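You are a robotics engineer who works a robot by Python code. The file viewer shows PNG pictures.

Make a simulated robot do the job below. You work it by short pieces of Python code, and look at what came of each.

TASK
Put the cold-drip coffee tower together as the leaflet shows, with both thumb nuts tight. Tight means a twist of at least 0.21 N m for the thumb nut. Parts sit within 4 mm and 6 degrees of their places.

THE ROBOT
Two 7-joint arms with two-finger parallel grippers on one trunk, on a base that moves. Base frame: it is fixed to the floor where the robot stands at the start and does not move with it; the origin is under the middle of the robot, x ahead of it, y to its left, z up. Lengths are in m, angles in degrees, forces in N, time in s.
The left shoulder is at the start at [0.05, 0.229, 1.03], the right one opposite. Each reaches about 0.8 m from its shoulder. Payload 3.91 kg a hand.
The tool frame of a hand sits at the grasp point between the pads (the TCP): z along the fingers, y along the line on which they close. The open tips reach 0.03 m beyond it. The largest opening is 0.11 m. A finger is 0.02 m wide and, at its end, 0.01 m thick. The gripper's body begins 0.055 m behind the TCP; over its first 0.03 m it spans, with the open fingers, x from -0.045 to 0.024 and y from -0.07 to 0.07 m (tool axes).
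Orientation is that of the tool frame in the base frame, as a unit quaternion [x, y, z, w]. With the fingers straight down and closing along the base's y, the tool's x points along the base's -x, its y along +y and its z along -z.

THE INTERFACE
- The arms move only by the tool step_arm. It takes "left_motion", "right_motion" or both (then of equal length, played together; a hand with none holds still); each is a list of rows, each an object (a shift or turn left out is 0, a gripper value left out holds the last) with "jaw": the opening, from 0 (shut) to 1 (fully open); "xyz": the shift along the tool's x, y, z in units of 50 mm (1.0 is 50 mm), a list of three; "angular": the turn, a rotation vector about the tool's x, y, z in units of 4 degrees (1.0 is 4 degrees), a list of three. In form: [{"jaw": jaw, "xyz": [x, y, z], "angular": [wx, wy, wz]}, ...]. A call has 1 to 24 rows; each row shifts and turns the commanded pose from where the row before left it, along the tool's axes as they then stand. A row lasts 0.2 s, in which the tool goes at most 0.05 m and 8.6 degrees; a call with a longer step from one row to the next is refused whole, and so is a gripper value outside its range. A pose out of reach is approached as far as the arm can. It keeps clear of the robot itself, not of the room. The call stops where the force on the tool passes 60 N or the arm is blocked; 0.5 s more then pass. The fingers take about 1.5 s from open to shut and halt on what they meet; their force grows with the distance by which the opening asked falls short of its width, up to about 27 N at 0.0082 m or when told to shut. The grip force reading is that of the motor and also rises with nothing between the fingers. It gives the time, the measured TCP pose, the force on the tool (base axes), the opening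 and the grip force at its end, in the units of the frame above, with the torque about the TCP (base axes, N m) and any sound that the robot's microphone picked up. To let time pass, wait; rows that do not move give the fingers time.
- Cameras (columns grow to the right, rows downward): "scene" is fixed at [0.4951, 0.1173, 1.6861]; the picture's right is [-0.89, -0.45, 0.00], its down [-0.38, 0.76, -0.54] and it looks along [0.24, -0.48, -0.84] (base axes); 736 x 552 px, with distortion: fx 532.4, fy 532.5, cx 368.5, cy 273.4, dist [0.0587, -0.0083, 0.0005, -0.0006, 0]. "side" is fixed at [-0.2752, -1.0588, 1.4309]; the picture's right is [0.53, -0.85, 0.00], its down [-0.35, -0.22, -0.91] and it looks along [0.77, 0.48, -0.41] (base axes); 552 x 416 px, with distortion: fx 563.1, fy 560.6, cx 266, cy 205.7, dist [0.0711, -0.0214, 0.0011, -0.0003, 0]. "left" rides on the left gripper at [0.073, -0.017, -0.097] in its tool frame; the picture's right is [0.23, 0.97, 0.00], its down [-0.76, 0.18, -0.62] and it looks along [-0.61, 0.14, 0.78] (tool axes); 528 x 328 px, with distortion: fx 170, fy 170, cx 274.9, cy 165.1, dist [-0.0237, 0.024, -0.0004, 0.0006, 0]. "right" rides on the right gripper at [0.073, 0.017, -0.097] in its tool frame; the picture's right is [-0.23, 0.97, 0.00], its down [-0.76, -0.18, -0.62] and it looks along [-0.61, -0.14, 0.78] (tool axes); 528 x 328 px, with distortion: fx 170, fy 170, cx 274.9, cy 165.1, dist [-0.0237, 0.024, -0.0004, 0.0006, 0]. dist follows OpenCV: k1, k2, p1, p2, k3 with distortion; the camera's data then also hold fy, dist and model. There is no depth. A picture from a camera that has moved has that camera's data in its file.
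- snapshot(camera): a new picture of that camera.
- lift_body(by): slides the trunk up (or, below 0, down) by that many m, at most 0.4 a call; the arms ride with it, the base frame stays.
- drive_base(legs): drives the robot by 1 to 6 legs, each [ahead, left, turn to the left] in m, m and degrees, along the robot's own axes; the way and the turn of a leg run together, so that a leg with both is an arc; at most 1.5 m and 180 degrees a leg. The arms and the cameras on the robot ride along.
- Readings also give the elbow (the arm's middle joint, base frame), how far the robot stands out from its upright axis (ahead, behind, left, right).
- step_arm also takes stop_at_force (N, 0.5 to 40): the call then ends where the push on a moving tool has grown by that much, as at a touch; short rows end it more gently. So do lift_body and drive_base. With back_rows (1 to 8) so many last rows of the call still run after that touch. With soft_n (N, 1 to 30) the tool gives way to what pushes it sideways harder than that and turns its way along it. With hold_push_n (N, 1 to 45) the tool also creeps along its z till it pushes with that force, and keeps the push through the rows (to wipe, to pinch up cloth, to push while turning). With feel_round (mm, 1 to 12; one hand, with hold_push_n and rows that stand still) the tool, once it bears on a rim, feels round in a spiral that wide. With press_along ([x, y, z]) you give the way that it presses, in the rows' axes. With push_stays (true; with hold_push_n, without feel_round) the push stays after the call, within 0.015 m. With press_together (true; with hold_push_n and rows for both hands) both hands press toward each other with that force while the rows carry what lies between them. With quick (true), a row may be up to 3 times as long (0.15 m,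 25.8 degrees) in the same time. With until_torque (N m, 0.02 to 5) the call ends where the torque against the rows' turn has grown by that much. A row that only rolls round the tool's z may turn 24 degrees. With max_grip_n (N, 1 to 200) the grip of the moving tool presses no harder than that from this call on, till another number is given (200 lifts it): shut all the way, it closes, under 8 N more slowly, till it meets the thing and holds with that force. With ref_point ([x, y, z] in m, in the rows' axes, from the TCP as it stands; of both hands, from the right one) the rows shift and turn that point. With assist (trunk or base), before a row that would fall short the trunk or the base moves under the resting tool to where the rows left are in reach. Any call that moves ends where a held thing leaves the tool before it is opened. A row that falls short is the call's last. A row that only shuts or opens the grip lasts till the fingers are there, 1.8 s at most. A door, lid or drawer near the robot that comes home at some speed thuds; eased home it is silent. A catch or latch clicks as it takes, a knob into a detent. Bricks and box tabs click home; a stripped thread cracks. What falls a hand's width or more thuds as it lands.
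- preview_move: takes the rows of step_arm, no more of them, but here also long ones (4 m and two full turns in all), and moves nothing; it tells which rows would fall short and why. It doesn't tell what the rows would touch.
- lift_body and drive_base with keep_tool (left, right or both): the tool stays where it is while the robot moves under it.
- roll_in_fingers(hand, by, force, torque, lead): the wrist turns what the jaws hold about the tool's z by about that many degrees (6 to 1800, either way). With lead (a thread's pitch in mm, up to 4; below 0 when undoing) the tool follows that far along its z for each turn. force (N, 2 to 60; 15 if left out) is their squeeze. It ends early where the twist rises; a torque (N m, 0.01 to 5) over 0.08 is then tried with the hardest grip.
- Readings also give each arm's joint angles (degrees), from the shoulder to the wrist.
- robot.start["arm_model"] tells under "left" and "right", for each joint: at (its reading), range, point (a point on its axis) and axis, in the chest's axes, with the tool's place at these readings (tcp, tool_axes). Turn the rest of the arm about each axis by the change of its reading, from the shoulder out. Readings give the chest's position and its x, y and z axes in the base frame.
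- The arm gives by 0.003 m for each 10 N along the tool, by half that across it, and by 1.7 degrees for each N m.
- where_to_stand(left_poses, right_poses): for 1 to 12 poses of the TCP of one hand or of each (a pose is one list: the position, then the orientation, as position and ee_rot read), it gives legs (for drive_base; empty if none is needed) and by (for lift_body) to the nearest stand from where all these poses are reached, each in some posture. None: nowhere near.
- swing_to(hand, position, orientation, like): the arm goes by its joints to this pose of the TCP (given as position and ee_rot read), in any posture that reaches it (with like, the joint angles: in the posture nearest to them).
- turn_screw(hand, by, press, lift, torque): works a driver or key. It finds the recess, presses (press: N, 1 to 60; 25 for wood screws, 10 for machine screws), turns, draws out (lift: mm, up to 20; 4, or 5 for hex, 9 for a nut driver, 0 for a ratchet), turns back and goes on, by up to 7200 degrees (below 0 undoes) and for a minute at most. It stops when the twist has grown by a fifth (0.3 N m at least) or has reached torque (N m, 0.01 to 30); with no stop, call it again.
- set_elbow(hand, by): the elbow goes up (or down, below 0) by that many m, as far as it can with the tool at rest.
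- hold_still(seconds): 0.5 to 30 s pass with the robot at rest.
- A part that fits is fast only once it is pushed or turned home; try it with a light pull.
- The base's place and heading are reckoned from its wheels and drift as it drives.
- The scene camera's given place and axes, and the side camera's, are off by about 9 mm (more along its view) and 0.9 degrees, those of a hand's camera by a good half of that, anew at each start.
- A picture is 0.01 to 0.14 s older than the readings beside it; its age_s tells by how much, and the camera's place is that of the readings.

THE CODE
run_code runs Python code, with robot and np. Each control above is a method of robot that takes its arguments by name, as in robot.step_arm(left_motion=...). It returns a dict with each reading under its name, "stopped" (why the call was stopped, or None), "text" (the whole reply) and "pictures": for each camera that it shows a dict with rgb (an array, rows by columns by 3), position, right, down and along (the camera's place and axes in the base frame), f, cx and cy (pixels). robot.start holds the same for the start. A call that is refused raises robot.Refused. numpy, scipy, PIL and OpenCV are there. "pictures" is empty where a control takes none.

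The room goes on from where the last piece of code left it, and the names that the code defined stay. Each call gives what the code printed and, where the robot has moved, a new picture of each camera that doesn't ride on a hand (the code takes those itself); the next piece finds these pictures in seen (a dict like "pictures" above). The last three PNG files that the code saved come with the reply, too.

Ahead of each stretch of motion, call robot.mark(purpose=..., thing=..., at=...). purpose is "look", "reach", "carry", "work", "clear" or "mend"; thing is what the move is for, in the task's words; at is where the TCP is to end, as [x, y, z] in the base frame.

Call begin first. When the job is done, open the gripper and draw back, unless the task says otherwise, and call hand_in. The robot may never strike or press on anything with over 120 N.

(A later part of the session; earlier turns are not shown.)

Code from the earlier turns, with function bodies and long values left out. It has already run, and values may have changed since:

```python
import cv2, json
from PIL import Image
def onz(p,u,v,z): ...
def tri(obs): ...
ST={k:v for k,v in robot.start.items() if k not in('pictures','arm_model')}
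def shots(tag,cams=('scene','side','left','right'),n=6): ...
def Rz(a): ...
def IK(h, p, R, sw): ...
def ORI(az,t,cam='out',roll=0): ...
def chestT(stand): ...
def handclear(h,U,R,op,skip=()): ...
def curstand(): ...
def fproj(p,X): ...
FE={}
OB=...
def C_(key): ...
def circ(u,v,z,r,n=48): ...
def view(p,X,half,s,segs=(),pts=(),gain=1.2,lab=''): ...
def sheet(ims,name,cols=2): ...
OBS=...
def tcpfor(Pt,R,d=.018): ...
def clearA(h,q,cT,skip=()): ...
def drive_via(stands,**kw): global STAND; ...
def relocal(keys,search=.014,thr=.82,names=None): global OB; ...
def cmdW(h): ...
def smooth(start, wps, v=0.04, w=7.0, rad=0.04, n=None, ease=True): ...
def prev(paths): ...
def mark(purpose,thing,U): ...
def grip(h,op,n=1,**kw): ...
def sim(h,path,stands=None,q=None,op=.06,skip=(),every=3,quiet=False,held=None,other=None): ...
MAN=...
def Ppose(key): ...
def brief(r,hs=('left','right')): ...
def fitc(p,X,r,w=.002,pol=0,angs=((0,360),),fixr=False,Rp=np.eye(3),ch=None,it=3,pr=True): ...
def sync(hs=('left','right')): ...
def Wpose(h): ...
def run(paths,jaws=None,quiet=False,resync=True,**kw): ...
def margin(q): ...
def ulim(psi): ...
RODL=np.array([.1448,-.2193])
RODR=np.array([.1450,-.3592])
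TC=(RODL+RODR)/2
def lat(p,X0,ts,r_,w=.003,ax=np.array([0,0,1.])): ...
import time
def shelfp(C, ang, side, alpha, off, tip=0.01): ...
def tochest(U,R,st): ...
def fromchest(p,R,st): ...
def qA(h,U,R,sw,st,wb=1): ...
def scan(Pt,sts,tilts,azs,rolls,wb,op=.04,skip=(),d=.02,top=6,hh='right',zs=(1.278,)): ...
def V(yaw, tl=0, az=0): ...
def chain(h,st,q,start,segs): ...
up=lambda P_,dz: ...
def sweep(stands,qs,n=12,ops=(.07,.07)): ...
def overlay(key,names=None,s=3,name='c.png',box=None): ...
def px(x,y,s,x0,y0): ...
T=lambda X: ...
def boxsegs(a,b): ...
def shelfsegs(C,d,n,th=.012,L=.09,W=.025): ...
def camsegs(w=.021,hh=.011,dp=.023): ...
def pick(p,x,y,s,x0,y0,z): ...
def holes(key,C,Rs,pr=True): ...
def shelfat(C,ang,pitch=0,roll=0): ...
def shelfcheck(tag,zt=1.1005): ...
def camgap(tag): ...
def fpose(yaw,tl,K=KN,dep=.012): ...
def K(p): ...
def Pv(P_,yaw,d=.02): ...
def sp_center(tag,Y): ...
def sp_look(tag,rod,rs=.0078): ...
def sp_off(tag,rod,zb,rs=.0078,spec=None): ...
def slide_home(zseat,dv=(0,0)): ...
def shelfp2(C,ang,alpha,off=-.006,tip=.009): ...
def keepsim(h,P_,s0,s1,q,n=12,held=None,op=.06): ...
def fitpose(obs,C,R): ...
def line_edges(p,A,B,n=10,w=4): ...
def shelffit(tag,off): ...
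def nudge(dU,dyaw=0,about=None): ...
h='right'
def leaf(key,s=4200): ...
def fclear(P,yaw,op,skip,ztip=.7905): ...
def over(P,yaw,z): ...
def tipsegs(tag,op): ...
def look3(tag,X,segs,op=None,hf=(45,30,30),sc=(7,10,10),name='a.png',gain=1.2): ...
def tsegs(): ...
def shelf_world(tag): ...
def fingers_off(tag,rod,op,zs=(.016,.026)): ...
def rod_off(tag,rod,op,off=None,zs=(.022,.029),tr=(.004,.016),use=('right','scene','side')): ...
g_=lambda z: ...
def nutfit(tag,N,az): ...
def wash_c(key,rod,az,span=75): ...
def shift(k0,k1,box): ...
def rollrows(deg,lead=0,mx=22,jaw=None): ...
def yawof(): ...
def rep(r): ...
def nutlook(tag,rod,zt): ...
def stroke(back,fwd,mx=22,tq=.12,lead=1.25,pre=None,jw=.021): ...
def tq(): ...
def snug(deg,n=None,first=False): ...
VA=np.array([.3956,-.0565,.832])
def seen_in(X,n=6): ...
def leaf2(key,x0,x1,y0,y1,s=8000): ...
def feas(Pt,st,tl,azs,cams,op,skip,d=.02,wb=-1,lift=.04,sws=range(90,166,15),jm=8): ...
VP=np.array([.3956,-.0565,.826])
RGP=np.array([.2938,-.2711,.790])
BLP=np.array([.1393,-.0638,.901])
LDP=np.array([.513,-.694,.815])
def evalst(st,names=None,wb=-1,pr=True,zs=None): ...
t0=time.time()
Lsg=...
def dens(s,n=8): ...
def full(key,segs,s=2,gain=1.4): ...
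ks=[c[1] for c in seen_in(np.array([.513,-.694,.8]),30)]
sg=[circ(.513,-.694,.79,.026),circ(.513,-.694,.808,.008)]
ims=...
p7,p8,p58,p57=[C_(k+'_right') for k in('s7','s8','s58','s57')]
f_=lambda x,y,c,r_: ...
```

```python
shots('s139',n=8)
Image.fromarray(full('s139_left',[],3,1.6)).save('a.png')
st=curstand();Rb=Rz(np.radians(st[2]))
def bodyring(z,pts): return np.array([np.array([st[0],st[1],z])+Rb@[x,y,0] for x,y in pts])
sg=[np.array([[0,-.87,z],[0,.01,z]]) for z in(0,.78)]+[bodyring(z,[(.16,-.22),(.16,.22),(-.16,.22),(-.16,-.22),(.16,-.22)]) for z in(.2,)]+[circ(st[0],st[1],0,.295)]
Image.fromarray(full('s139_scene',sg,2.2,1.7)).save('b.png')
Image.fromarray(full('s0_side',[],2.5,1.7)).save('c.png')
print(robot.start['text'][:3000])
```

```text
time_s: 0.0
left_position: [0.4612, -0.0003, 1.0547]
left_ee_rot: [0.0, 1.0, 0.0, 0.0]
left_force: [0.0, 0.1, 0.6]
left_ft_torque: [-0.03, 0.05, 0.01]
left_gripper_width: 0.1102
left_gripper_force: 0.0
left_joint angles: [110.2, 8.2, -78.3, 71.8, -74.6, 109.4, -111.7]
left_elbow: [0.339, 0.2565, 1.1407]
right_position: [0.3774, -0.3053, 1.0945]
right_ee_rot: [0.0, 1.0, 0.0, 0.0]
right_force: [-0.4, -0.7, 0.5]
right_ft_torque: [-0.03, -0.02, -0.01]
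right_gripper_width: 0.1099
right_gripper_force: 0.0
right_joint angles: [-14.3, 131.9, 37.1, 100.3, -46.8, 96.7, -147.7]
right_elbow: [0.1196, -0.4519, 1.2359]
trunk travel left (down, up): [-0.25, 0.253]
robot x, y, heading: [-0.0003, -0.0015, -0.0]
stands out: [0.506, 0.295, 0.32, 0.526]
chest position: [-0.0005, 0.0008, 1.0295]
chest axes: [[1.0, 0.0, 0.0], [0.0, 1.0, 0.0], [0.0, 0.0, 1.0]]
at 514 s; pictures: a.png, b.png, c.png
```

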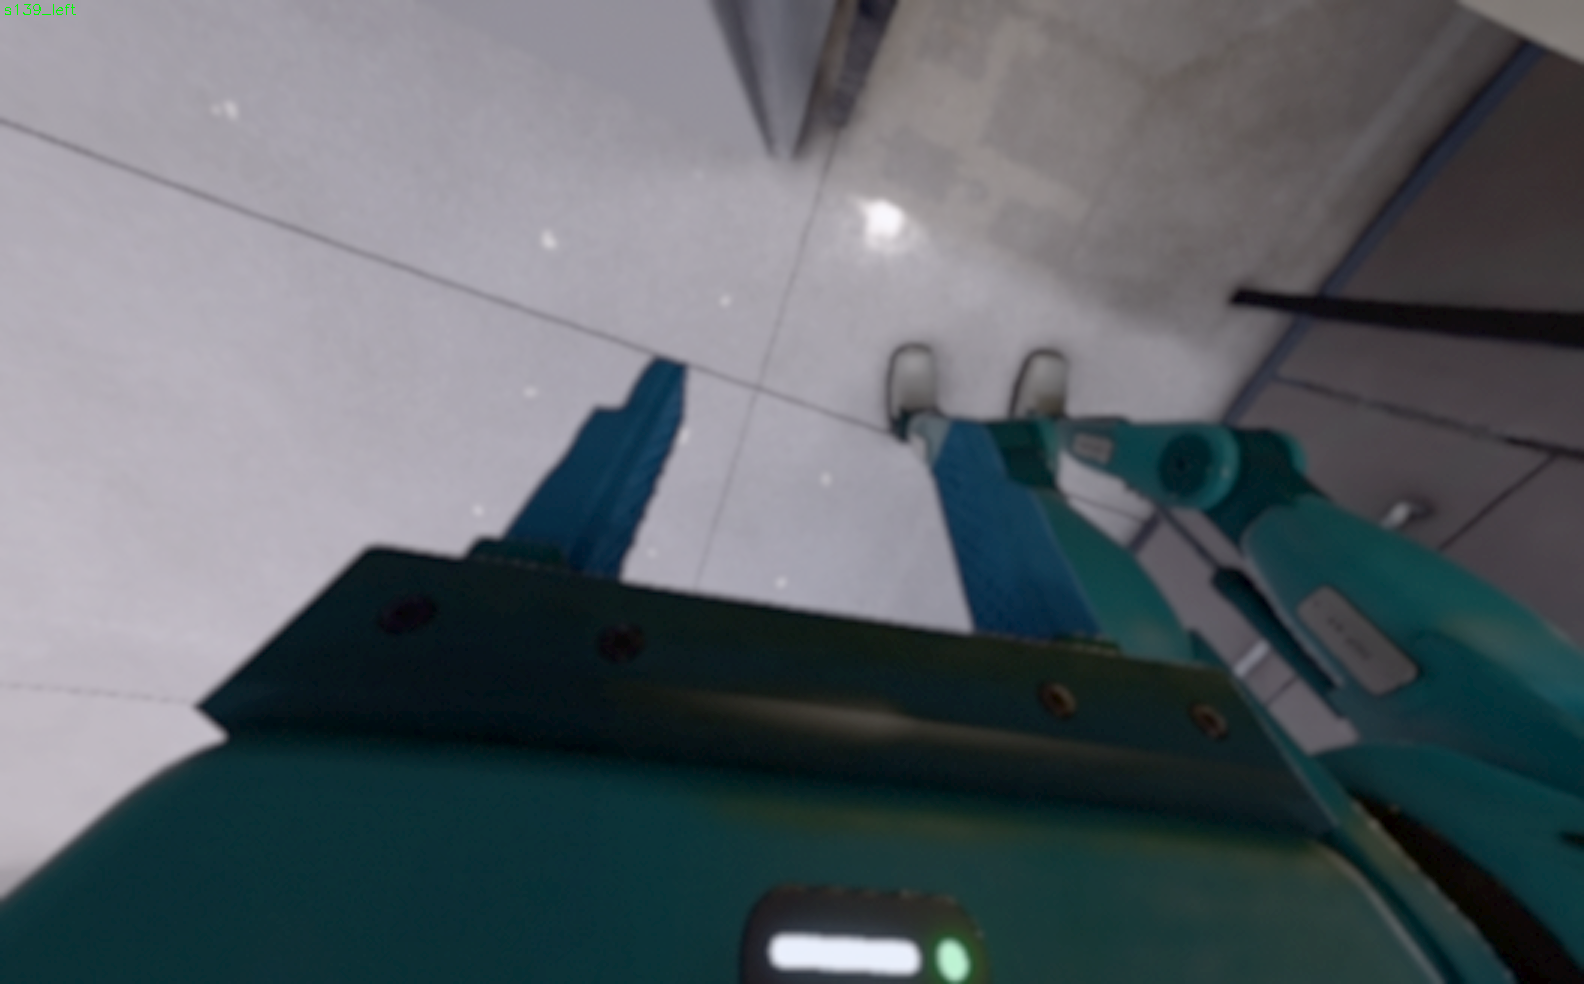

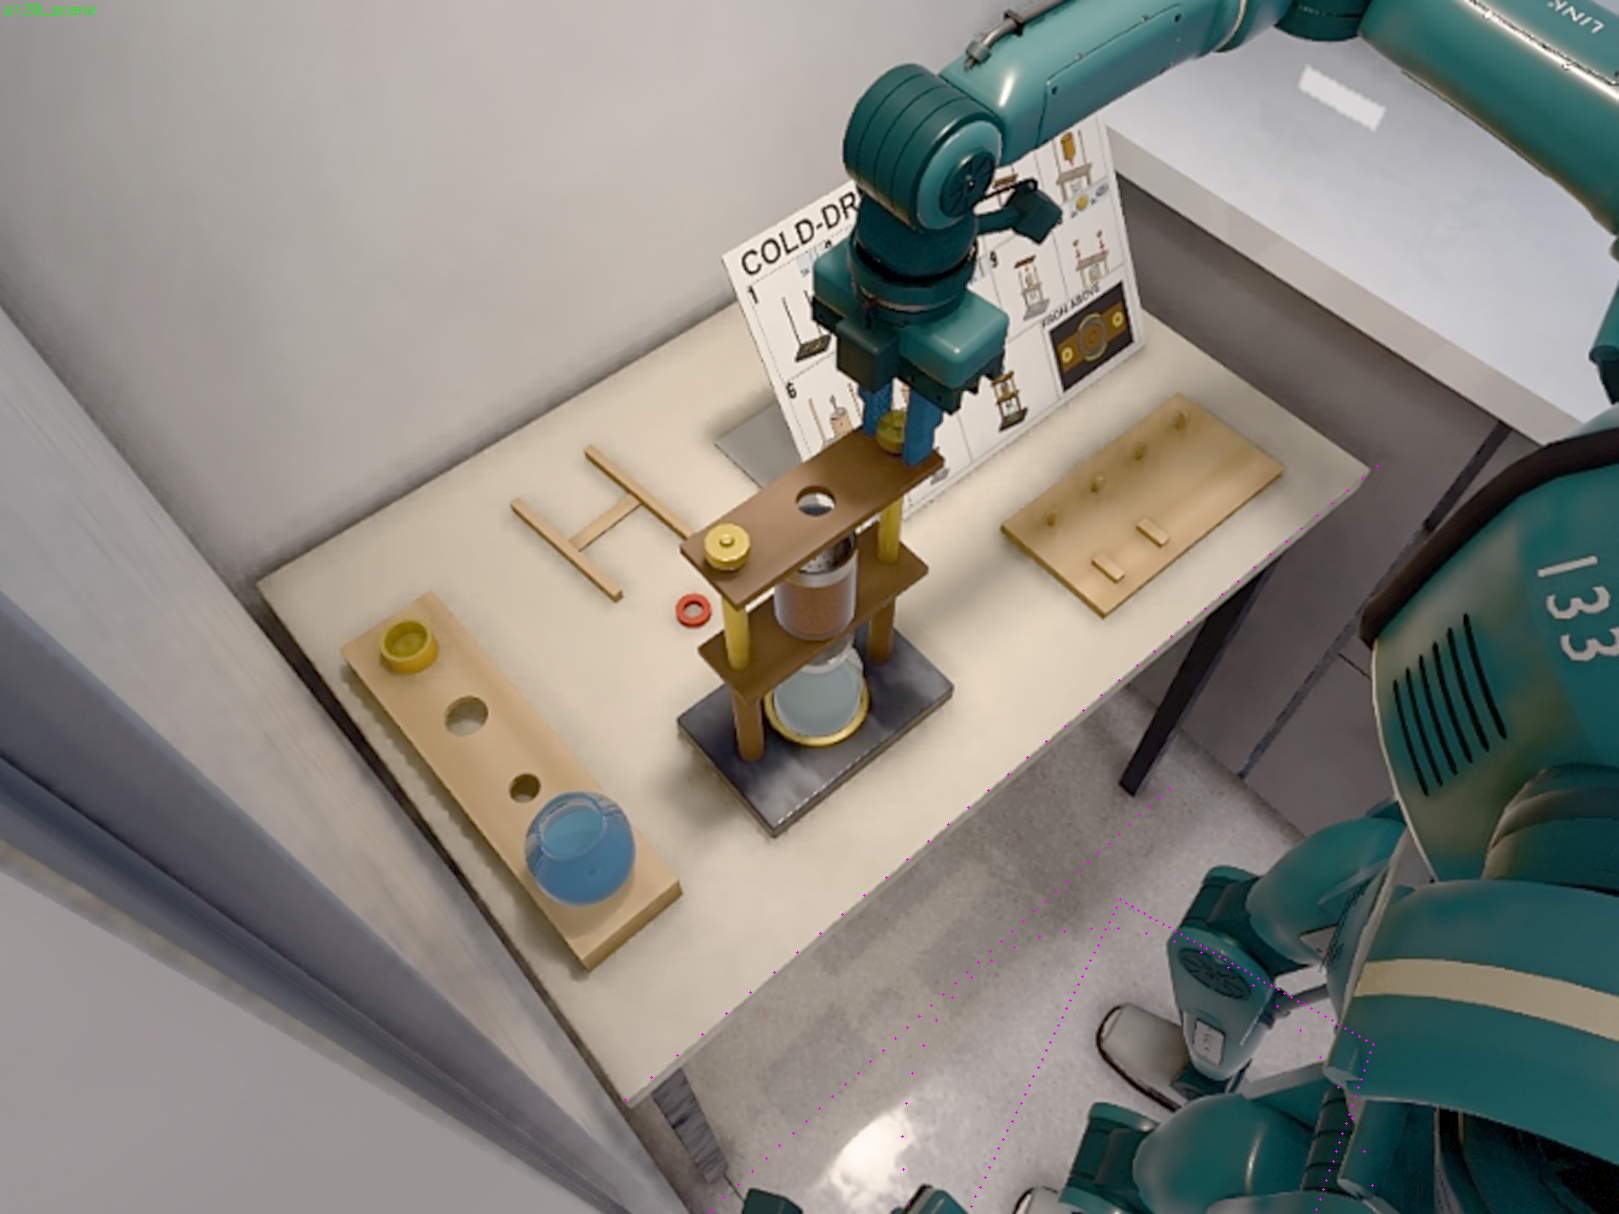

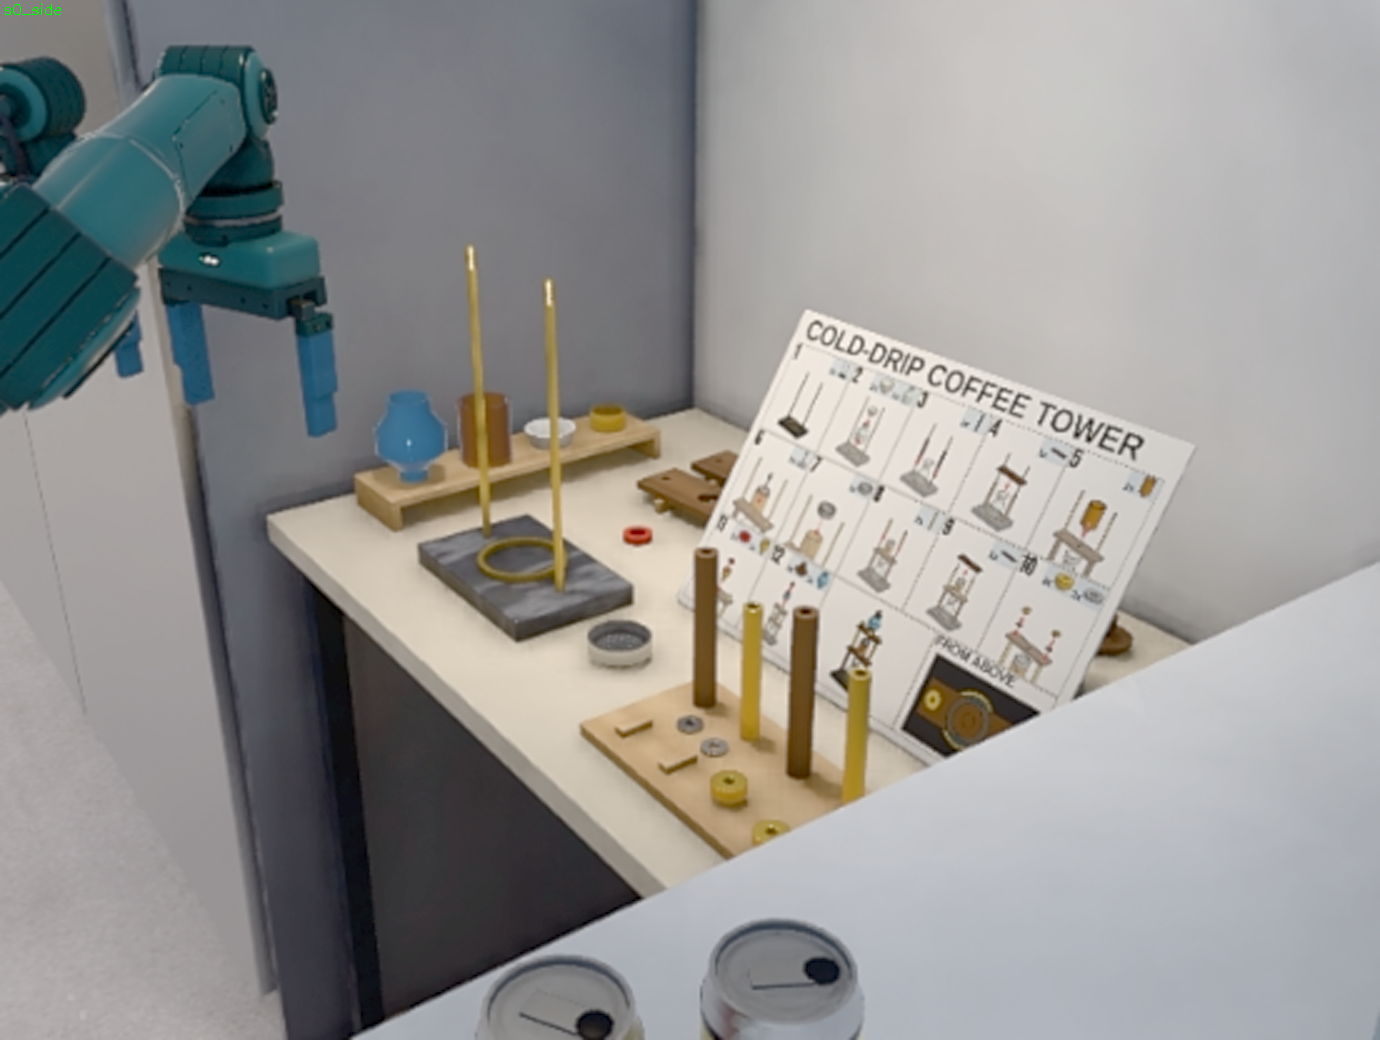

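```python
LD=np.array([.5105,-.691,.808]);OBS['lid']=('c',*LD[:2],.025,.78,.809)
OBS['foot']=('b',(.25,-.826,.78),(.438,-.405,.784))
for i,v_ in enumerate((-.4885,-.7407)):
    for j,(u1,z1) in enumerate(((.43,.83),(.41,.88),(.39,.93),(.37,.985))): OBS['gus%d%d'%(i,j)]=('b',(.25+(z1-.78)*.566,v_-.003,.78),(u1,v_+.003,z1))
def allopts(Pt,st,tl,cm,op,sk,lift=.035,d=.02,azs=range(-180,180,20)):
    out=[]
    for az in azs:
        R1=ORI(az,tl,cm);U1=tcpfor(Pt,R1,d);cT=chestT((*st[:3],st[3] if len(st)>3 else 1.277));o=[]
        if handclear(h,U1,R1,op,sk+('table',))[0][0]<.006: continue
        for sw in range(60,166,10):
            qs=[[q for q in IK(h,cT[1].T@(U-cT[0]),cT[1].T@R1,sw) if q[5]<-12 and q[3]>24 and q[0]>0] for U in(U1,U1+[0,0,lift])]
            if all(qs):
                qs=[max(a,key=margin) for a in qs];m=min(margin(a) for a in qs);c=min(clearA(h,a,cT,sk) for a in qs)
                if m>5 and c[0]>.02: o.append((round(m),sw,c,qs[0].round().astype(int).tolist()))
        if o: out.append((az,max(o),(o[0][1],o[-1][1])))
    return out
TW=('shU','nutL','nutR','rodL','rodR')
for st in((-.271,-.395,69),(-.273,-.42,67)):
    print('====',st)
    for nm,Pt,tl,cm,op,sk in(('valve pick',VP,20,'in',.055,('valve','rack')),('valve pick',VP,25,'out',.055,('valve','rack')),('valve place',np.array([*TC[:2],1.092]),20,'in',.055,TW),('ring pick',RGP,0,'out',.042,()),('ring place',np.array([*TC[:2],1.108]),0,'out',.042,TW),('blue pick',BLP,0,'out',.058,('blue',))):
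        o=allopts(Pt,st,tl,cm,op,sk);print(nm,tl,cm)
        for x in sorted(o,key=lambda x:-x[1][0])[:4]: print('     ',x)
```

```text
==== (-0.271, -0.395, 69)
valve pick 20 in
      (40, (52, 100, (0.031, 'nutR'), [58, 51, -85, 54, 71, -46, 40]), (100, 130))
      (60, (50, 100, (0.032, 'nutR'), [56, 53, -83, 52, 82, -42, 10]), (100, 130))
      (20, (49, 100, (0.028, 'nutR'), [60, 48, -87, 51, 66, -51, 64]), (100, 130))
      (0, (43, 110, (0.035, 'shU'), [67, 42, -102, 45, 74, -54, 84]), (110, 140))
valve pick 25 out
      (20, (54, 100, (0.027, 'nutR'), [58, 49, -87, 56, 57, -50, -107]), (100, 130))
      (40, (44, 110, (0.049, 'nutR'), [63, 53, -99, 59, 68, -38, -128]), (100, 130))
      (0, (42, 110, (0.035, 'shU'), [66, 43, -102, 49, 66, -54, -88]), (110, 130))
      (100, (33, 110, (0.031, 'nutR'), [60, 49, -93, 35, 127, -45, 115]), (110, 130))
valve place 20 in
      (-160, (16, 130, (0.22, 'self'), [4, 126, -24, 128, 133, -63, -119]), (80, 130))
      (-140, (16, 120, (0.226, 'fridge'), [1, 117, -14, 128, 123, -75, -127]), (90, 120))
      (-180, (14, 130, (0.216, 'self'), [11, 127, -32, 130, 135, -58, -105]), (70, 140))
      (160, (10, 130, (0.21, 'self'), [18, 129, -40, 134, 135, -51, -89]), (70, 140))
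ring pick 0 out
      (-180, (49, 110, (0.062, 'amberT'), [17, 75, -57, 89, 72, -52, 84]), (110, 120))
      (-160, (49, 110, (0.062, 'amberT'), [17, 75, -57, 89, 72, -52, 64]), (110, 120))
      (-140, (49, 110, (0.062, 'amberT'), [17, 75, -57, 89, 72, -52, 44]), (110, 120))
      (-120, (49, 110, (0.062, 'amberT'), [17, 75, -57, 89, 72, -52, 24]), (110, 120))
ring place 0 out
blue pick 0 out
      (-180, (43, 100, (0.039, 'fridge'), [77, 51, -103, 95, 79, -68, 117]), (90, 120))
      (-160, (43, 100, (0.039, 'fridge'), [77, 51, -103, 95, 79, -68, 97]), (90, 120))
      (-140, (43, 100, (0.039, 'fridge'), [77, 51, -103, 95, 79, -68, 77]), (90, 120))
      (-120, (43, 100, (0.039, 'fridge'), [77, 51, -103, 95, 79, -68, 57]), (90, 120))
==== (-0.273, -0.42, 67)
valve pick 20 in
      (40, (40, 110, (0.026, 'nutR'), [67, 41, -101, 42, 85, -42, 35]), (110, 140))
      (60, (38, 110, (0.026, 'nutR'), [65, 43, -100, 40, 98, -39, 4]), (110, 140))
      (20, (36, 110, (0.022, 'nutR'), [67, 37, -103, 38, 80, -47, 59]), (110, 140))
      (80, (29, 120, (0.027, 'nutR'), [68, 40, -110, 31, 126, -41, -35]), (120, 140))
valve pick 25 out
      (20, (42, 110, (0.024, 'nutR'), [67, 40, -103, 45, 69, -45, -110]), (110, 140))
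      (40, (38, 110, (0.031, 'nutR'), [66, 44, -101, 49, 75, -37, -134]), (110, 130))
      (0, (30, 120, (0.022, 'shU'), [70, 31, -115, 33, 81, -50, -95]), (120, 140))
      (80, (20, 130, (0.045, 'nutR'), [71, 43, -122, 37, 140, -31, 140]), (110, 140))
valve place 20 in
      (-180, (18, 120, (0.239, 'self'), [4, 117, -17, 126, 128, -64, -96]), (90, 120))
      (160, (14, 130, (0.219, 'self'), [6, 126, -26, 130, 136, -51, -86]), (80, 140))
      (-140, (13, 90, (0.199, 'leaflet'), [101, 84, -99, 123, 110, -99, -113]), (90, 90))
      (-100, (13, 100, (0.195, 'fridge'), [128, 74, -130, 125, 108, -99, -146]), (90, 100))
ring pick 0 out
      (-180, (53, 110, (0.062, 'amberT'), [40, 71, -80, 85, 76, -52, 85]), (80, 130))
      (-160, (53, 110, (0.062, 'amberT'), [40, 71, -80, 85, 76, -52, 65]), (80, 130))
      (-140, (53, 110, (0.062, 'amberT'), [40, 71, -80, 85, 76, -52, 45]), (80, 130))
      (-120, (53, 110, (0.062, 'amberT'), [40, 71, -80, 85, 76, -52, 25]), (80, 130))
ring place 0 out
      (-180, (7, 130, (0.179, 'self'), [1, 130, -10, 137, 115, -57, 103]), (80, 130))
      (-160, (7, 130, (0.179, 'self'), [1, 130, -10, 137, 115, -57, 83]), (80, 130))
      (-140, (7, 130, (0.179, 'self'), [1, 130, -10, 137, 115, -57, 63]), (80, 130))
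      (-120, (7, 130, (0.179, 'self'), [1, 130, -10, 137, 115, -57, 43]), (80, 130))
blue pick 0 out
      (-180, (43, 100, (0.034, 'nutL'), [78, 43, -103, 87, 82, -69, 113]), (100, 130))
      (-160, (43, 100, (0.034, 'nutL'), [78, 43, -103, 87, 82, -69, 93]), (100, 130))
      (-140, (43, 100, (0.034, 'nutL'), [78, 43, -103, 87, 82, -69, 73]), (100, 130))
      (-120, (43, 100, (0.034, 'nutL'), [78, 43, -103, 87, 82, -69, 53]), (100, 130))
at 514 s; pictures: none, as the robot has not moved
```

```python
sync();c0=cmdW(h);s0=curstand();print(np.round(s0,3))
for S1,tl in(((-.269,-.335,72),0),((-.269,-.355,71),12)):
  for Pk in((.25,-.31,1.15),(.265,-.30,1.15)):
    print('==',S1,tl,Pk)
    Pk_=(np.array(Pk),V(-95))
    pa=smooth(c0,[up(c0,.05),Pk_],rad=.025);q=sim(h,pa,op=.05,quiet=True,skip=('nutR','rodR','shU'))
    mid=(-.292,-.385,52,s0[3]);S1_=(*S1,s0[3])
    q=keepsim(h,Pk_,s0,mid,q);q=keepsim(h,Pk_,mid,S1_,q)
    Rv=V(-100,tl,45);Ug=tcpfor(VP,Rv,.02)
    pb=smooth(Pk_,[(np.array([.37,-.12,1.05]),Rv),(Ug+[0,0,.1],Rv),(Ug,Rv)]);q=sim(h,pb,stands=S1_,q=q,op=.055,quiet=True,skip=('valve','rack'))
sweep([mid,S1_],{'left':np.array(ST['left_joint angles']),'right':np.array([102.,50,-90,110,100,-90,0])})
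```

```text
[-0.303 -0.441 17.769  1.276]
== (-0.269, -0.335, 72) 0 (0.25, -0.31, 1.15)
  worst arm (0.155, 'self') hand (0.039, 'yeR') held (9, '') arms 0.338 err 0.0 end [ 98   9 -92  58  97 -94 -18] sw 94
  worst arm (0.168, 'self') hand (0.053, 'shU') held (9, '') arms 0.338 err 0.0 end [103  78 -93 111  96 -98   0] sw 86
  worst arm (0.158, 'shU') hand (0.053, 'shU') held (9, '') arms 0.338 err 0.0 end [ 100  124  -81  129   97 -106   -7] sw 77
  worst arm (0.03, 'fridge') hand (0.029, 'fridge') held (9, '') arms 0.338 err 0.0 end [  66   55 -102   45  103  -58  -20] sw 115
== (-0.269, -0.335, 72) 0 (0.265, -0.3, 1.15)
  worst arm (0.146, 'self') hand (0.037, 'yeR') held (9, '') arms 0.338 err 0.0 end [ 98   5 -92  50  97 -94 -22] sw 94
  worst arm (0.16, 'self') hand (0.064, 'shU') held (9, '') arms 0.338 err 0.0 end [103  75 -93 106  96 -98  -2] sw 87
  worst arm (0.155, 'shU') hand (0.064, 'shU') held (9, '') arms 0.338 err 0.0 end [ 101  121  -82  126   95 -107   -7] sw 77
  worst arm (0.03, 'fridge') hand (0.029, 'fridge') held (9, '') arms 0.338 err 0.0 end [  66   55 -103   45  104  -57  -20] sw 116
== (-0.269, -0.355, 71) 12 (0.25, -0.31, 1.15)
  worst arm (0.155, 'self') hand (0.039, 'yeR') held (9, '') arms 0.338 err 0.0 end [ 98   9 -92  58  97 -94 -18] sw 94
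  worst arm (0.168, 'self') hand (0.053, 'shU') held (9, '') arms 0.338 err 0.0 end [103  78 -93 111  96 -98   0] sw 86
  worst arm (0.161, 'shU') hand (0.053, 'shU') held (9, '') arms 0.338 err 0.0 end [ 101  118  -83  128   96 -106   -3] sw 77
  worst arm (0.065, 'fridge') hand (0.03, 'table') held (9, '') arms 0.338 err 0.0 end [  68   58 -107   57   93  -43   -7] sw 117
== (-0.269, -0.355, 71) 12 (0.265, -0.3, 1.15)
  worst arm (0.146, 'self') hand (0.037, 'yeR') held (9, '') arms 0.338 err 0.0 end [ 98   5 -92  50  97 -94 -22] sw 94
  worst arm (0.16, 'self') hand (0.064, 'shU') held (9, '') arms 0.338 err 0.0 end [103  75 -93 106  96 -98  -2] sw 87
  worst arm (0.159, 'shU') hand (0.064, 'shU') held (9, '') arms 0.338 err 0.0 end [ 102  115  -85  125   95 -106   -4] sw 77
  worst arm (0.065, 'fridge') hand (0.03, 'table') held (9, '') arms 0.338 err 0.0 end [  69   58 -108   57   94  -43   -7] sw 118
   ((0.063, 'fridge'), 'left', np.float64(0.0), [-0.198, -0.041, 0.886])
   ((-0.021, 'fridge'), 'right', np.float64(1.0), [0.05, -0.005, 1.166])
   ((np.float64(1.004), 'scanner'), 'b', np.float64(0.73), 0)
at 514 s; pictures: none, as the robot has not moved
```

```python
mark('clear','thumb nut',c0[0]+[0,0,.05])
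grip(h,.045);sync()
c0=cmdW(h);Pk_=(np.array([.265,-.30,1.135]),V(-100))
pa=smooth(c0,[up(c0,.052),(np.array([.21,-.33,1.16]),V(-93)),Pk_],rad=.025,v=.035);q=sim(h,pa,op=.05,quiet=True,skip=('nutR','rodR','shU'))
S1=(-.269,-.355,71);S1_=(*S1,s0[3]);mid=(-.292,-.392,52,s0[3])
q=keepsim(h,Pk_,s0,mid,q);q=keepsim(h,Pk_,mid,S1_,q)
Rv=ORI(62,12,'in');Ug=tcpfor(VP,Rv,.02)
mark('reach','valve',Ug)
r=run({h:pa},{h:[None]*2+[.056]})
r=drive_via([mid[:3],S1],keep_tool='right');brief(r);sync();print(Wpose(h)[0])
shots('s140');relocal(['s140_right'],search=.025,thr=.75)
```

```text
t 514.3 stopped: None
  right F [-0.1 -0.1 -0.7] M [-0.02 -0.02  0.01] w 0.0451 g 0.1 q [ 96  24 -92  96  96 -90  -6] sw 94
  worst arm (0.147, 'self') hand (0.039, 'yeR') held (9, '') arms 0.338 err 0.0 end [ 96   5 -93  51  96 -93 -17] sw 94
  worst arm (0.161, 'self') hand (0.056, 'shU') held (9, '') arms 0.338 err 0.0 end [101  74 -94 106  95 -96   4] sw 88
  worst arm (0.16, 'shU') hand (0.056, 'shU') held (9, '') arms 0.338 err 0.0 end [ 101  116  -87  125   94 -103    1] sw 79
right at [ 0.2648 -0.3006  1.1358] track err mm [-0.2 -0.6  0.8] deg [0.06 0.12 0.18]
t 516.1 stopped: None
  right F [-0.1 -0.  -0.7] M [-0.03 -0.01 -0.01] w 0.0562 g 0.1 q [ 97   5 -93  50  97 -92 -18] sw 95
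stand 12 [-0.2694 -0.354  69.9537  1.2735]
t 524.4 stopped: None
  left F [-0.2  0.3 -0.6] M [0.03 0.01 0.  ] w 0.0721 g 0.0 q [  67   94 -123  135 -147   45   54] sw 123
  right F [-0.2 -0.9  0.2] M [ 0.03  0.03 -0.01] w 0.0562 g 0.2 q [ 104  116  -89  125   93 -105    1] sw 78
[ 0.2659 -0.3102  1.1354]
stand 12 cor mm/deg [0.43 6.96 0.29] +- [2.45 2.62 0.5 ] {'s140_right': (1, 0.07)}
at 524 s; pictures: scene, side
```

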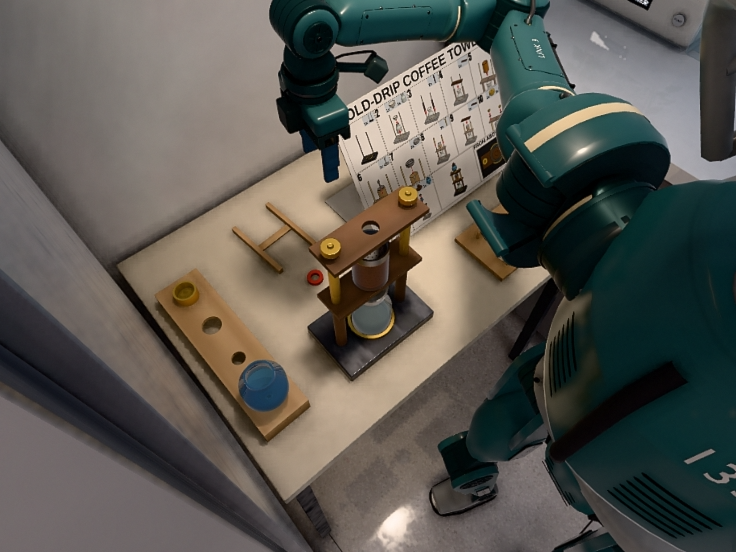

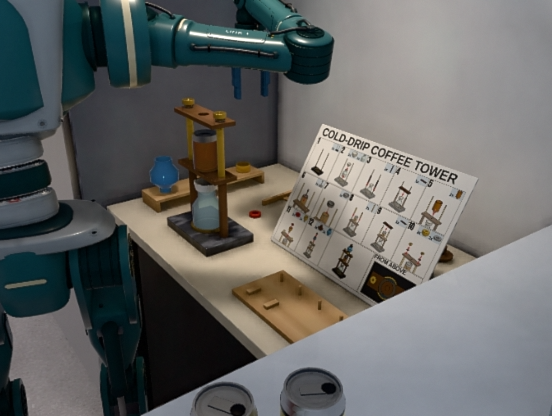

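```python
overlay('s140_right',s=3.4,name='a.png')
print({k:v['X'].round(4).tolist() for k,v in FE.items()})
print([o[:2] for o in OB if o[0]=='s140_right'])
```

```text
{'br1': [0.1502, -0.5791, 0.9292], 'br2': [0.1509, -0.6988, 0.9293], 'ye1': [0.151, -0.6391, 0.9074], 'ye2': [0.151, -0.7583, 0.9068], 'w1': [0.1197, -0.6012, 0.7938], 'w2': [0.1162, -0.638, 0.7938], 'n1': [0.0882, -0.6942, 0.8042], 'n2': [0.0759, -0.758, 0.8046], 'red': [0.2938, -0.2711, 0.7842], 'funnel': [0.3142, -0.0582, 0.8318], 'valve': [0.3956, -0.0565, 0.8323], 'h1L': [0.3801, -0.1994, 0.8005], 'h1R': [0.3943, -0.3385, 0.8002], 'h2L': [0.46, -0.1921, 0.7998], 'h2R': [0.4742, -0.3313, 0.7995], 'ring': [0.1444, -0.2895, 0.8094], 'blk1': [0.0801, -0.5784, 0.7962], 'blk2': [0.0816, -0.6403, 0.7944], 'filterdisc': [0.5178, -0.4627, 0.7792], 'bdA': [0.0543, -0.5489, 0.7809], 'bdB': [0.1803, -0.5468, 0.7814], 'bdC': [0.0549, -0.7976, 0.7825], 'lf0': [0.2816, -0.45, 0.8468], 'lf1': [0.2823, -0.6093, 0.8458], 'lf2': [0.2764, -0.7555, 0.8398], 'lf3': [0.3213, -0.4504, 0.9158], 'lf4': [0.3218, -0.5302, 0.9152], 'lf5': [0.3222, -0.6197, 0.9148], 'lf6': [0.3228, -0.6996, 0.9141], 'lf7': [0.3233, -0.7793, 0.9136], 'lf8': [0.3612, -0.4509, 0.9846], 'lf9': [0.3618, -0.5406, 0.9841], 'lf10': [0.3621, -0.6203, 0.9836], 'lf11': [0.3627, -0.7001, 0.9831], 'lf12': [0.3632, -0.7799, 0.9826], 'lf13': [0.3853, -0.4613, 1.026], 'lf14': [0.3859, -0.571, 1.0253], 'lf15': [0.3865, -0.6707, 1.0246], 'lf16': [0.387, -0.7604, 1.0241], 'rodL top': [0.1445, -0.2189, 1.0992], 'rodR top': [0.1449, -0.3594, 1.0998], 'basecorner': [0.0826, -0.3886, 0.7966], 'basecorner2': [0.0815, -0.1927, 0.7998], 'basec3': [0.2081, -0.3877, 0.7986], 'basec4': [0.2063, -0.1908, 0.7984], 'yeLt': [0.1448, -0.2193, 1.0695], 'yeRt': [0.145, -0.3592, 1.0695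]}
[('s140_right', 'valve')]
at 524 s; pictures: a.png
```

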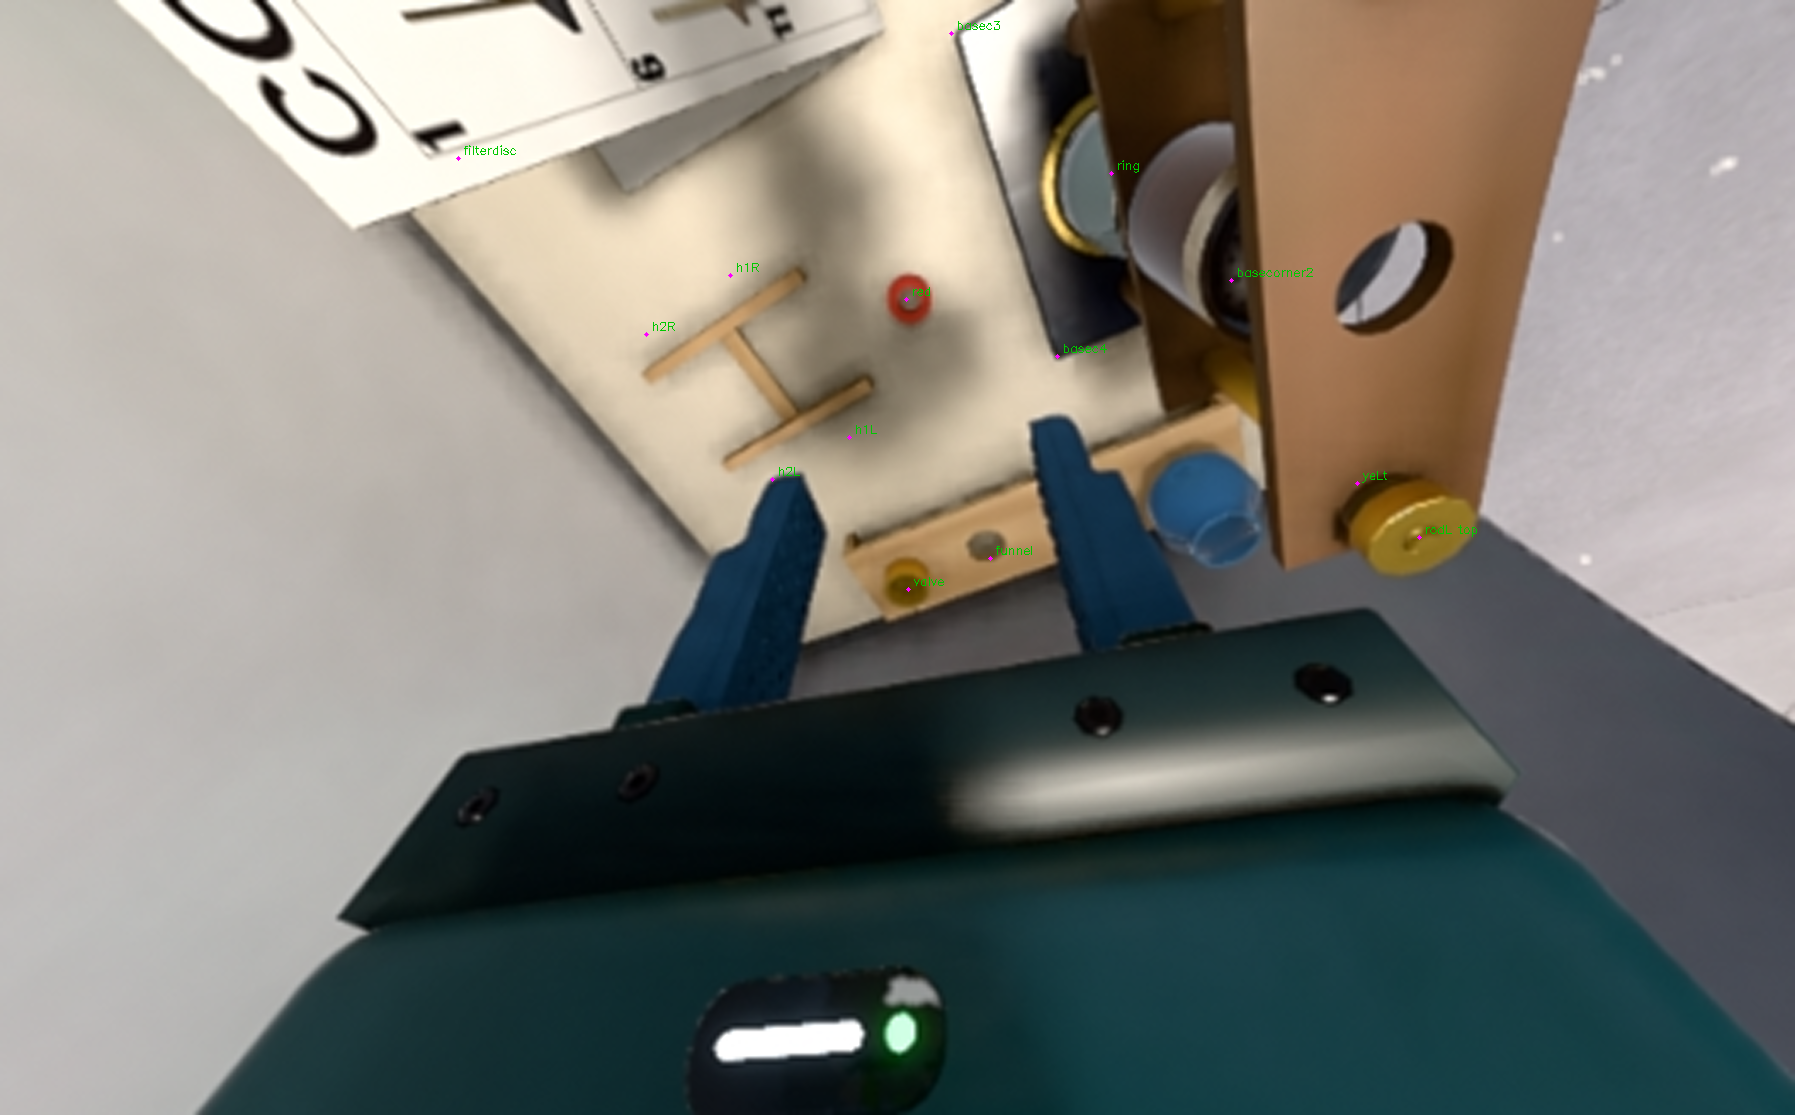

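```python
print({k:(type(v).__name__) for k,v in FE['yeLt'].items()})
import copy
def newfe(n,X): FE[n]=copy.deepcopy(FE['yeLt']);FE[n]['X']=np.array(X,float)
newfe('hole2',[*TC[:2],1.0797]);newfe('nutLt',[*RODL,1.098]);newfe('nutRt',[*RODR,1.098])
# ring height from two views
for z in(.784,.786,.788,.79):
    a=fitc(C_('s39_right'),[.2938,-.2711,z],.0155,.003,ch=(1,0,0),angs=((60,200),),pr=False);b=fitc(C_('s139_scene'),[.2938,-.2711,z],.0155,.003,ch=(0,1,0),angs=((-120,60),),pr=False);c=fitc(C_('s38_right'),[.2938,-.2711,z],.0085,.003,ch=(1,0,0),pr=False)
    print(z,a[0].round(4),round(a[1],4),b[0].round(4),round(b[1],4),c[0].round(4),round(c[1],4))
p=C_('s140_right')
a,_=fitc(p,pick(p,1395,277,3.4,0,0,1.0797),.0124,.003);MAN.append(('s140_right','hole2',fproj(p,a)[0],.5))
a,_=fitc(p,pick(p,1418,535,3.4,0,0,1.098),.0138,.003,angs=((40,220),));MAN.append(('s140_right','nutLt',fproj(p,a)[0],.5))
MAN.append(('s140_right','red',px(909.5,299,3.4,0,0),.5));MAN.append(('s140_right','basec3',px(957,35,3.4,0,0),.5))
relocal(['s140_right']);sync();print(np.round(curstand(),4),Wpose(h)[0])
c0=cmdW(h);Rv=ORI(62,12,'in');Ug=tcpfor(VP,Rv,.02)
pb=smooth(c0,[(np.array([.36,-.14,1.06]),Rv),(Ug+[0,0,.11],Rv),(Ug+[0,0,.04],Rv)]);q=sim(h,pb,op=.056,skip=('valve','rack'),every=2);prev({h:pb})
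```

```text
{'X': 'ndarray', 'r': 'float', 'Rp': 'ndarray', 'uv': 'NoneType'}
0.784 [ 0.2931 -0.2688  0.784 ] 0.0162 [ 0.2946 -0.271   0.784 ] 0.0157 [ 0.2928 -0.2705  0.784 ] 0.0077
0.786 [ 0.2943 -0.2697  0.786 ] 0.016 [ 0.2935 -0.2704  0.786 ] 0.0157 [ 0.292  -0.2686  0.786 ] 0.0085
0.788 [ 0.2955 -0.2706  0.788 ] 0.0157 [ 0.2924 -0.2698  0.788 ] 0.0156 [ 0.2933 -0.2693  0.788 ] 0.0087
0.79 [ 0.2966 -0.2715  0.79  ] 0.0155 [ 0.2913 -0.2692  0.79  ] 0.0156 [ 0.2938 -0.2699  0.79  ] 0.0083
   fit s140 right [ 0.143  -0.2873  1.0797] r 0.0124 mad mm 0.1 72
   fit s140 right [ 0.143  -0.2175  1.098 ] r 0.0141 mad mm 0.2 36
stand 12 cor mm/deg [2.43 4.91 0.41] +- [0.75 0.76 0.19] {'s140_right': (4, 0.05)}
[-0.2684 -0.3496 70.5595  1.2735] [ 0.2664 -0.3001  1.1354]
   1 [ 0.294 -0.253  1.113] [103 109 -94 119  90 -96   6] sw 82 err 0.0 (0.152, 'shU') (0.08, 'shU')  0.338
   3 [ 0.329 -0.193  1.085] [ 101   99 -100  109   87  -84   12] sw 88 err 0.0 (0.148, 'shU') (0.104, 'shU')  0.338
   5 [ 0.362 -0.135  1.051] [  98   89 -105   97   86  -72   17] sw 95 err 0.0 (0.129, 'nutR') (0.104, 'shU')  0.338
   7 [ 0.381 -0.089  0.994] [  92   77 -110   83   89  -61   15] sw 104 err 0.0 (0.099, 'fridge') (0.077, 'fridge')  0.338
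   9 [ 0.394 -0.06   0.927] [  83   67 -112   69   95  -51   11] sw 113 err 0.0 (0.07, 'fridge') (0.048, 'fridge')  0.338
   11 [ 0.394 -0.06   0.886] [  77   63 -112   64   98  -45    9] sw 117 err 0.0 (0.07, 'fridge') (0.048, 'fridge')  0.338
  worst arm (0.07, 'fridge') hand (0.048, 'fridge') held (9, '') arms 0.338 err 0.0 end [  77   63 -112   64   98  -45    9] sw 117
every row is in reach
at 524 s; pictures: scene, side
```

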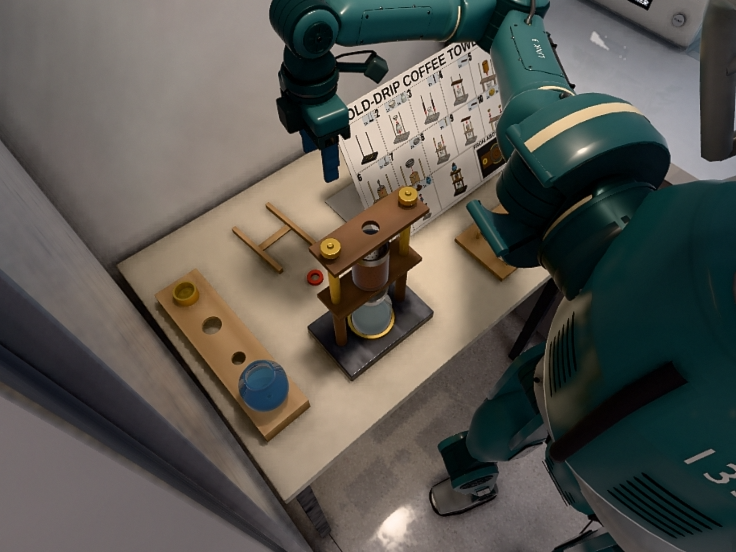

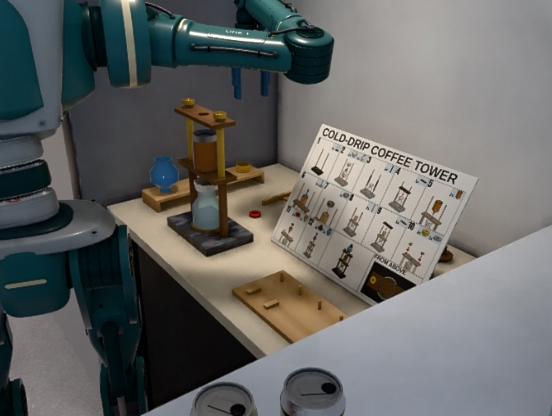

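```python
mark('reach','valve',Ug)
r=run({h:pb},resync=False)
shots('s141',n=8)
p=C_('s141_right');U,R=Ppose('s141_right')
for z in(.831,.833):
    a,ra=fitc(p,[*VA[:2],z],.0205,.003,angs=((-20,140),),ch=(0,0,1));a2,ra2=fitc(p,a,.0172,.002)
    b,rb=fitc(C_('s140_scene'),[*VA[:2],z],.0172,.002)
look3('s141',VA,[circ(*VA,.021),circ(*VA,.017),circ(*VA[:2],.8145,.021)],.056,hf=(45,30,25),sc=(7,10,12))
```

```text
right at [ 0.3936 -0.0606  0.8845] track err mm [-0.  -0.4 -1.1] deg [-0.23  0.01  0.07]
t 527.2 stopped: None
  right F [0.2 0.8 0.2] M [-0.03  0.01  0.  ] w 0.0562 g 0.1 q [  75   62 -110   62   98  -45    8] sw 117
   fit s141 right [ 0.3996 -0.056   0.831 ] r 0.02 mad mm 0.85 32
   fit s141 right [ 0.4016 -0.0566  0.831 ] r 0.0178 mad mm 0.09 72
   fit s140 scene [ 0.3984 -0.0567  0.831 ] r 0.0175 mad mm 0.1 72
   fit s141 right [ 0.3998 -0.0553  0.833 ] r 0.0188 mad mm 0.19 32
   fit s141 right [ 0.4012 -0.0558  0.833 ] r 0.0194 mad mm 0.35 72
   fit s140 scene [ 0.3969 -0.0566  0.833 ] r 0.0175 mad mm 0.1 72
at 527 s; pictures: scene, side, a.png
```

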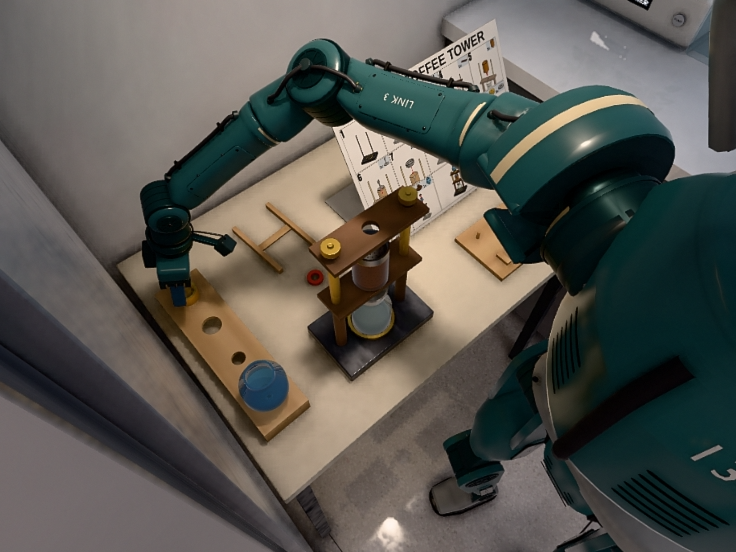

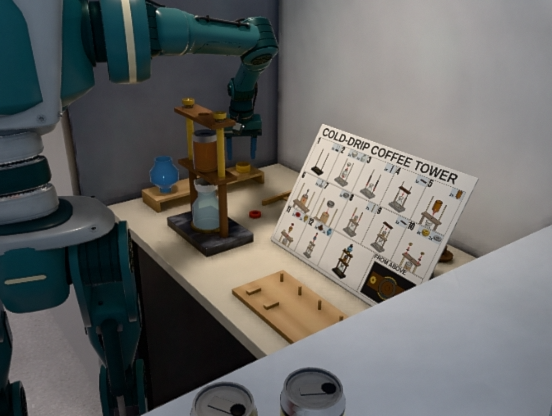

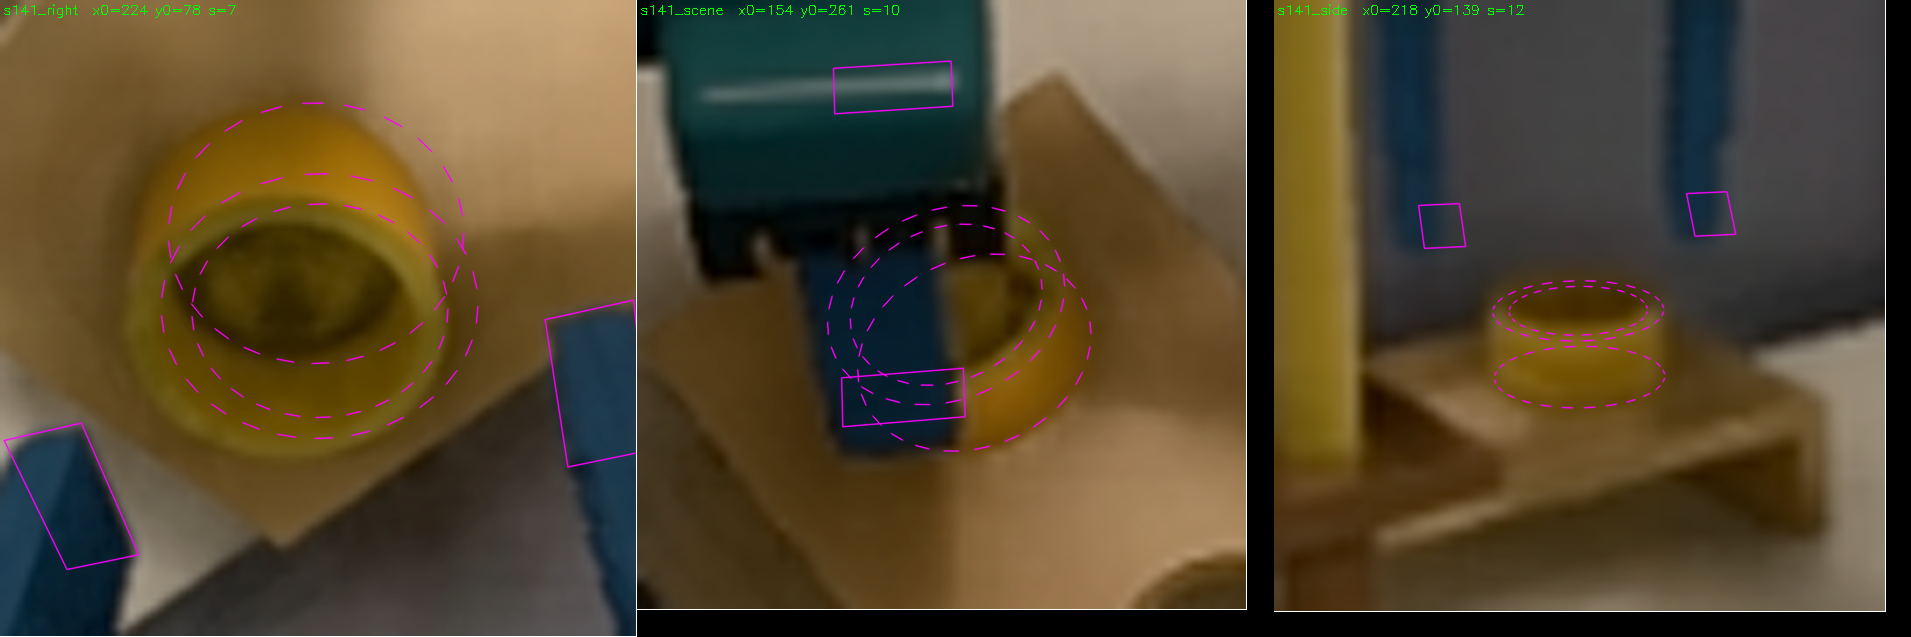

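```python
p=C_('s141_right');U,R=Ppose('s141_right')
for z in(.832,.834,.836):
    X0=pick(p,288,322,7,224,78,z)
    a,ra=fitc(p,X0,.021,.0012,angs=((0,360),),pr=True);a2,ra2=fitc(p,a,.0175,.001,angs=((160,330),),pol=1)
for z in(.832,.834,.836): fitc(C_('s140_scene'),[.397,-.0566,z],.021,.0015,angs=((-60,100),))
print(U,R[:,2],cmdW(h)[0])
for k in('s140_side',):
    print(lat(C_(k),[*VA[:2],.815],np.linspace(.004,.014,6),.021,.004))
sheet([view(C_('s141_right'),a,32,14,[circ(*a,ra),circ(*a2,ra2)],gain=1.5),view(C_('s140_side'),VA,14,30,[circ(*VA[:2],.834,.021),circ(*VA[:2],.816,.021)],gain=1.5)],'a.png',2)
```

```text
fit s141 right [ 0.3985 -0.0602  0.832 ] r 0.0212 mad mm 0.45 72
   fit s141 right [ 0.3984 -0.0587  0.832 ] r 0.0185 mad mm 0.22 33
   fit s141 right [ 0.3969 -0.061   0.834 ] r 0.0211 mad mm 0.61 72
   fit s141 right [ 0.3975 -0.0598  0.834 ] r 0.0182 mad mm 0.23 33
   fit s141 right [ 0.399  -0.0594  0.836 ] r 0.0207 mad mm 0.1 72
   fit s141 right [ 0.399  -0.0594  0.836 ] r 0.0171 mad mm 0.04 34
   fit s140 scene [ 0.3935 -0.0569  0.832 ] r 0.0214 mad mm 0.31 32
   fit s140 scene [ 0.3953 -0.0565  0.834 ] r 0.021 mad mm 0.17 32
   fit s140 scene [ 0.3941 -0.056   0.836 ] r 0.0206 mad mm 0.12 32
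[ 0.3936 -0.0606  0.8845] [ 0.0972  0.1797 -0.9789] [ 0.3936 -0.0602  0.8856]
{'n': array([ 0.8432, -0.5376]), 'a': np.float64(-0.0004124953534090507), 'b': np.float64(-0.03143774175939745), 'med': -0.0007046333922414603, 'r': 0.021349636568883938, 'k': 6, 'sd': 5.74815392453366e-05}
at 527 s; pictures: a.png
```

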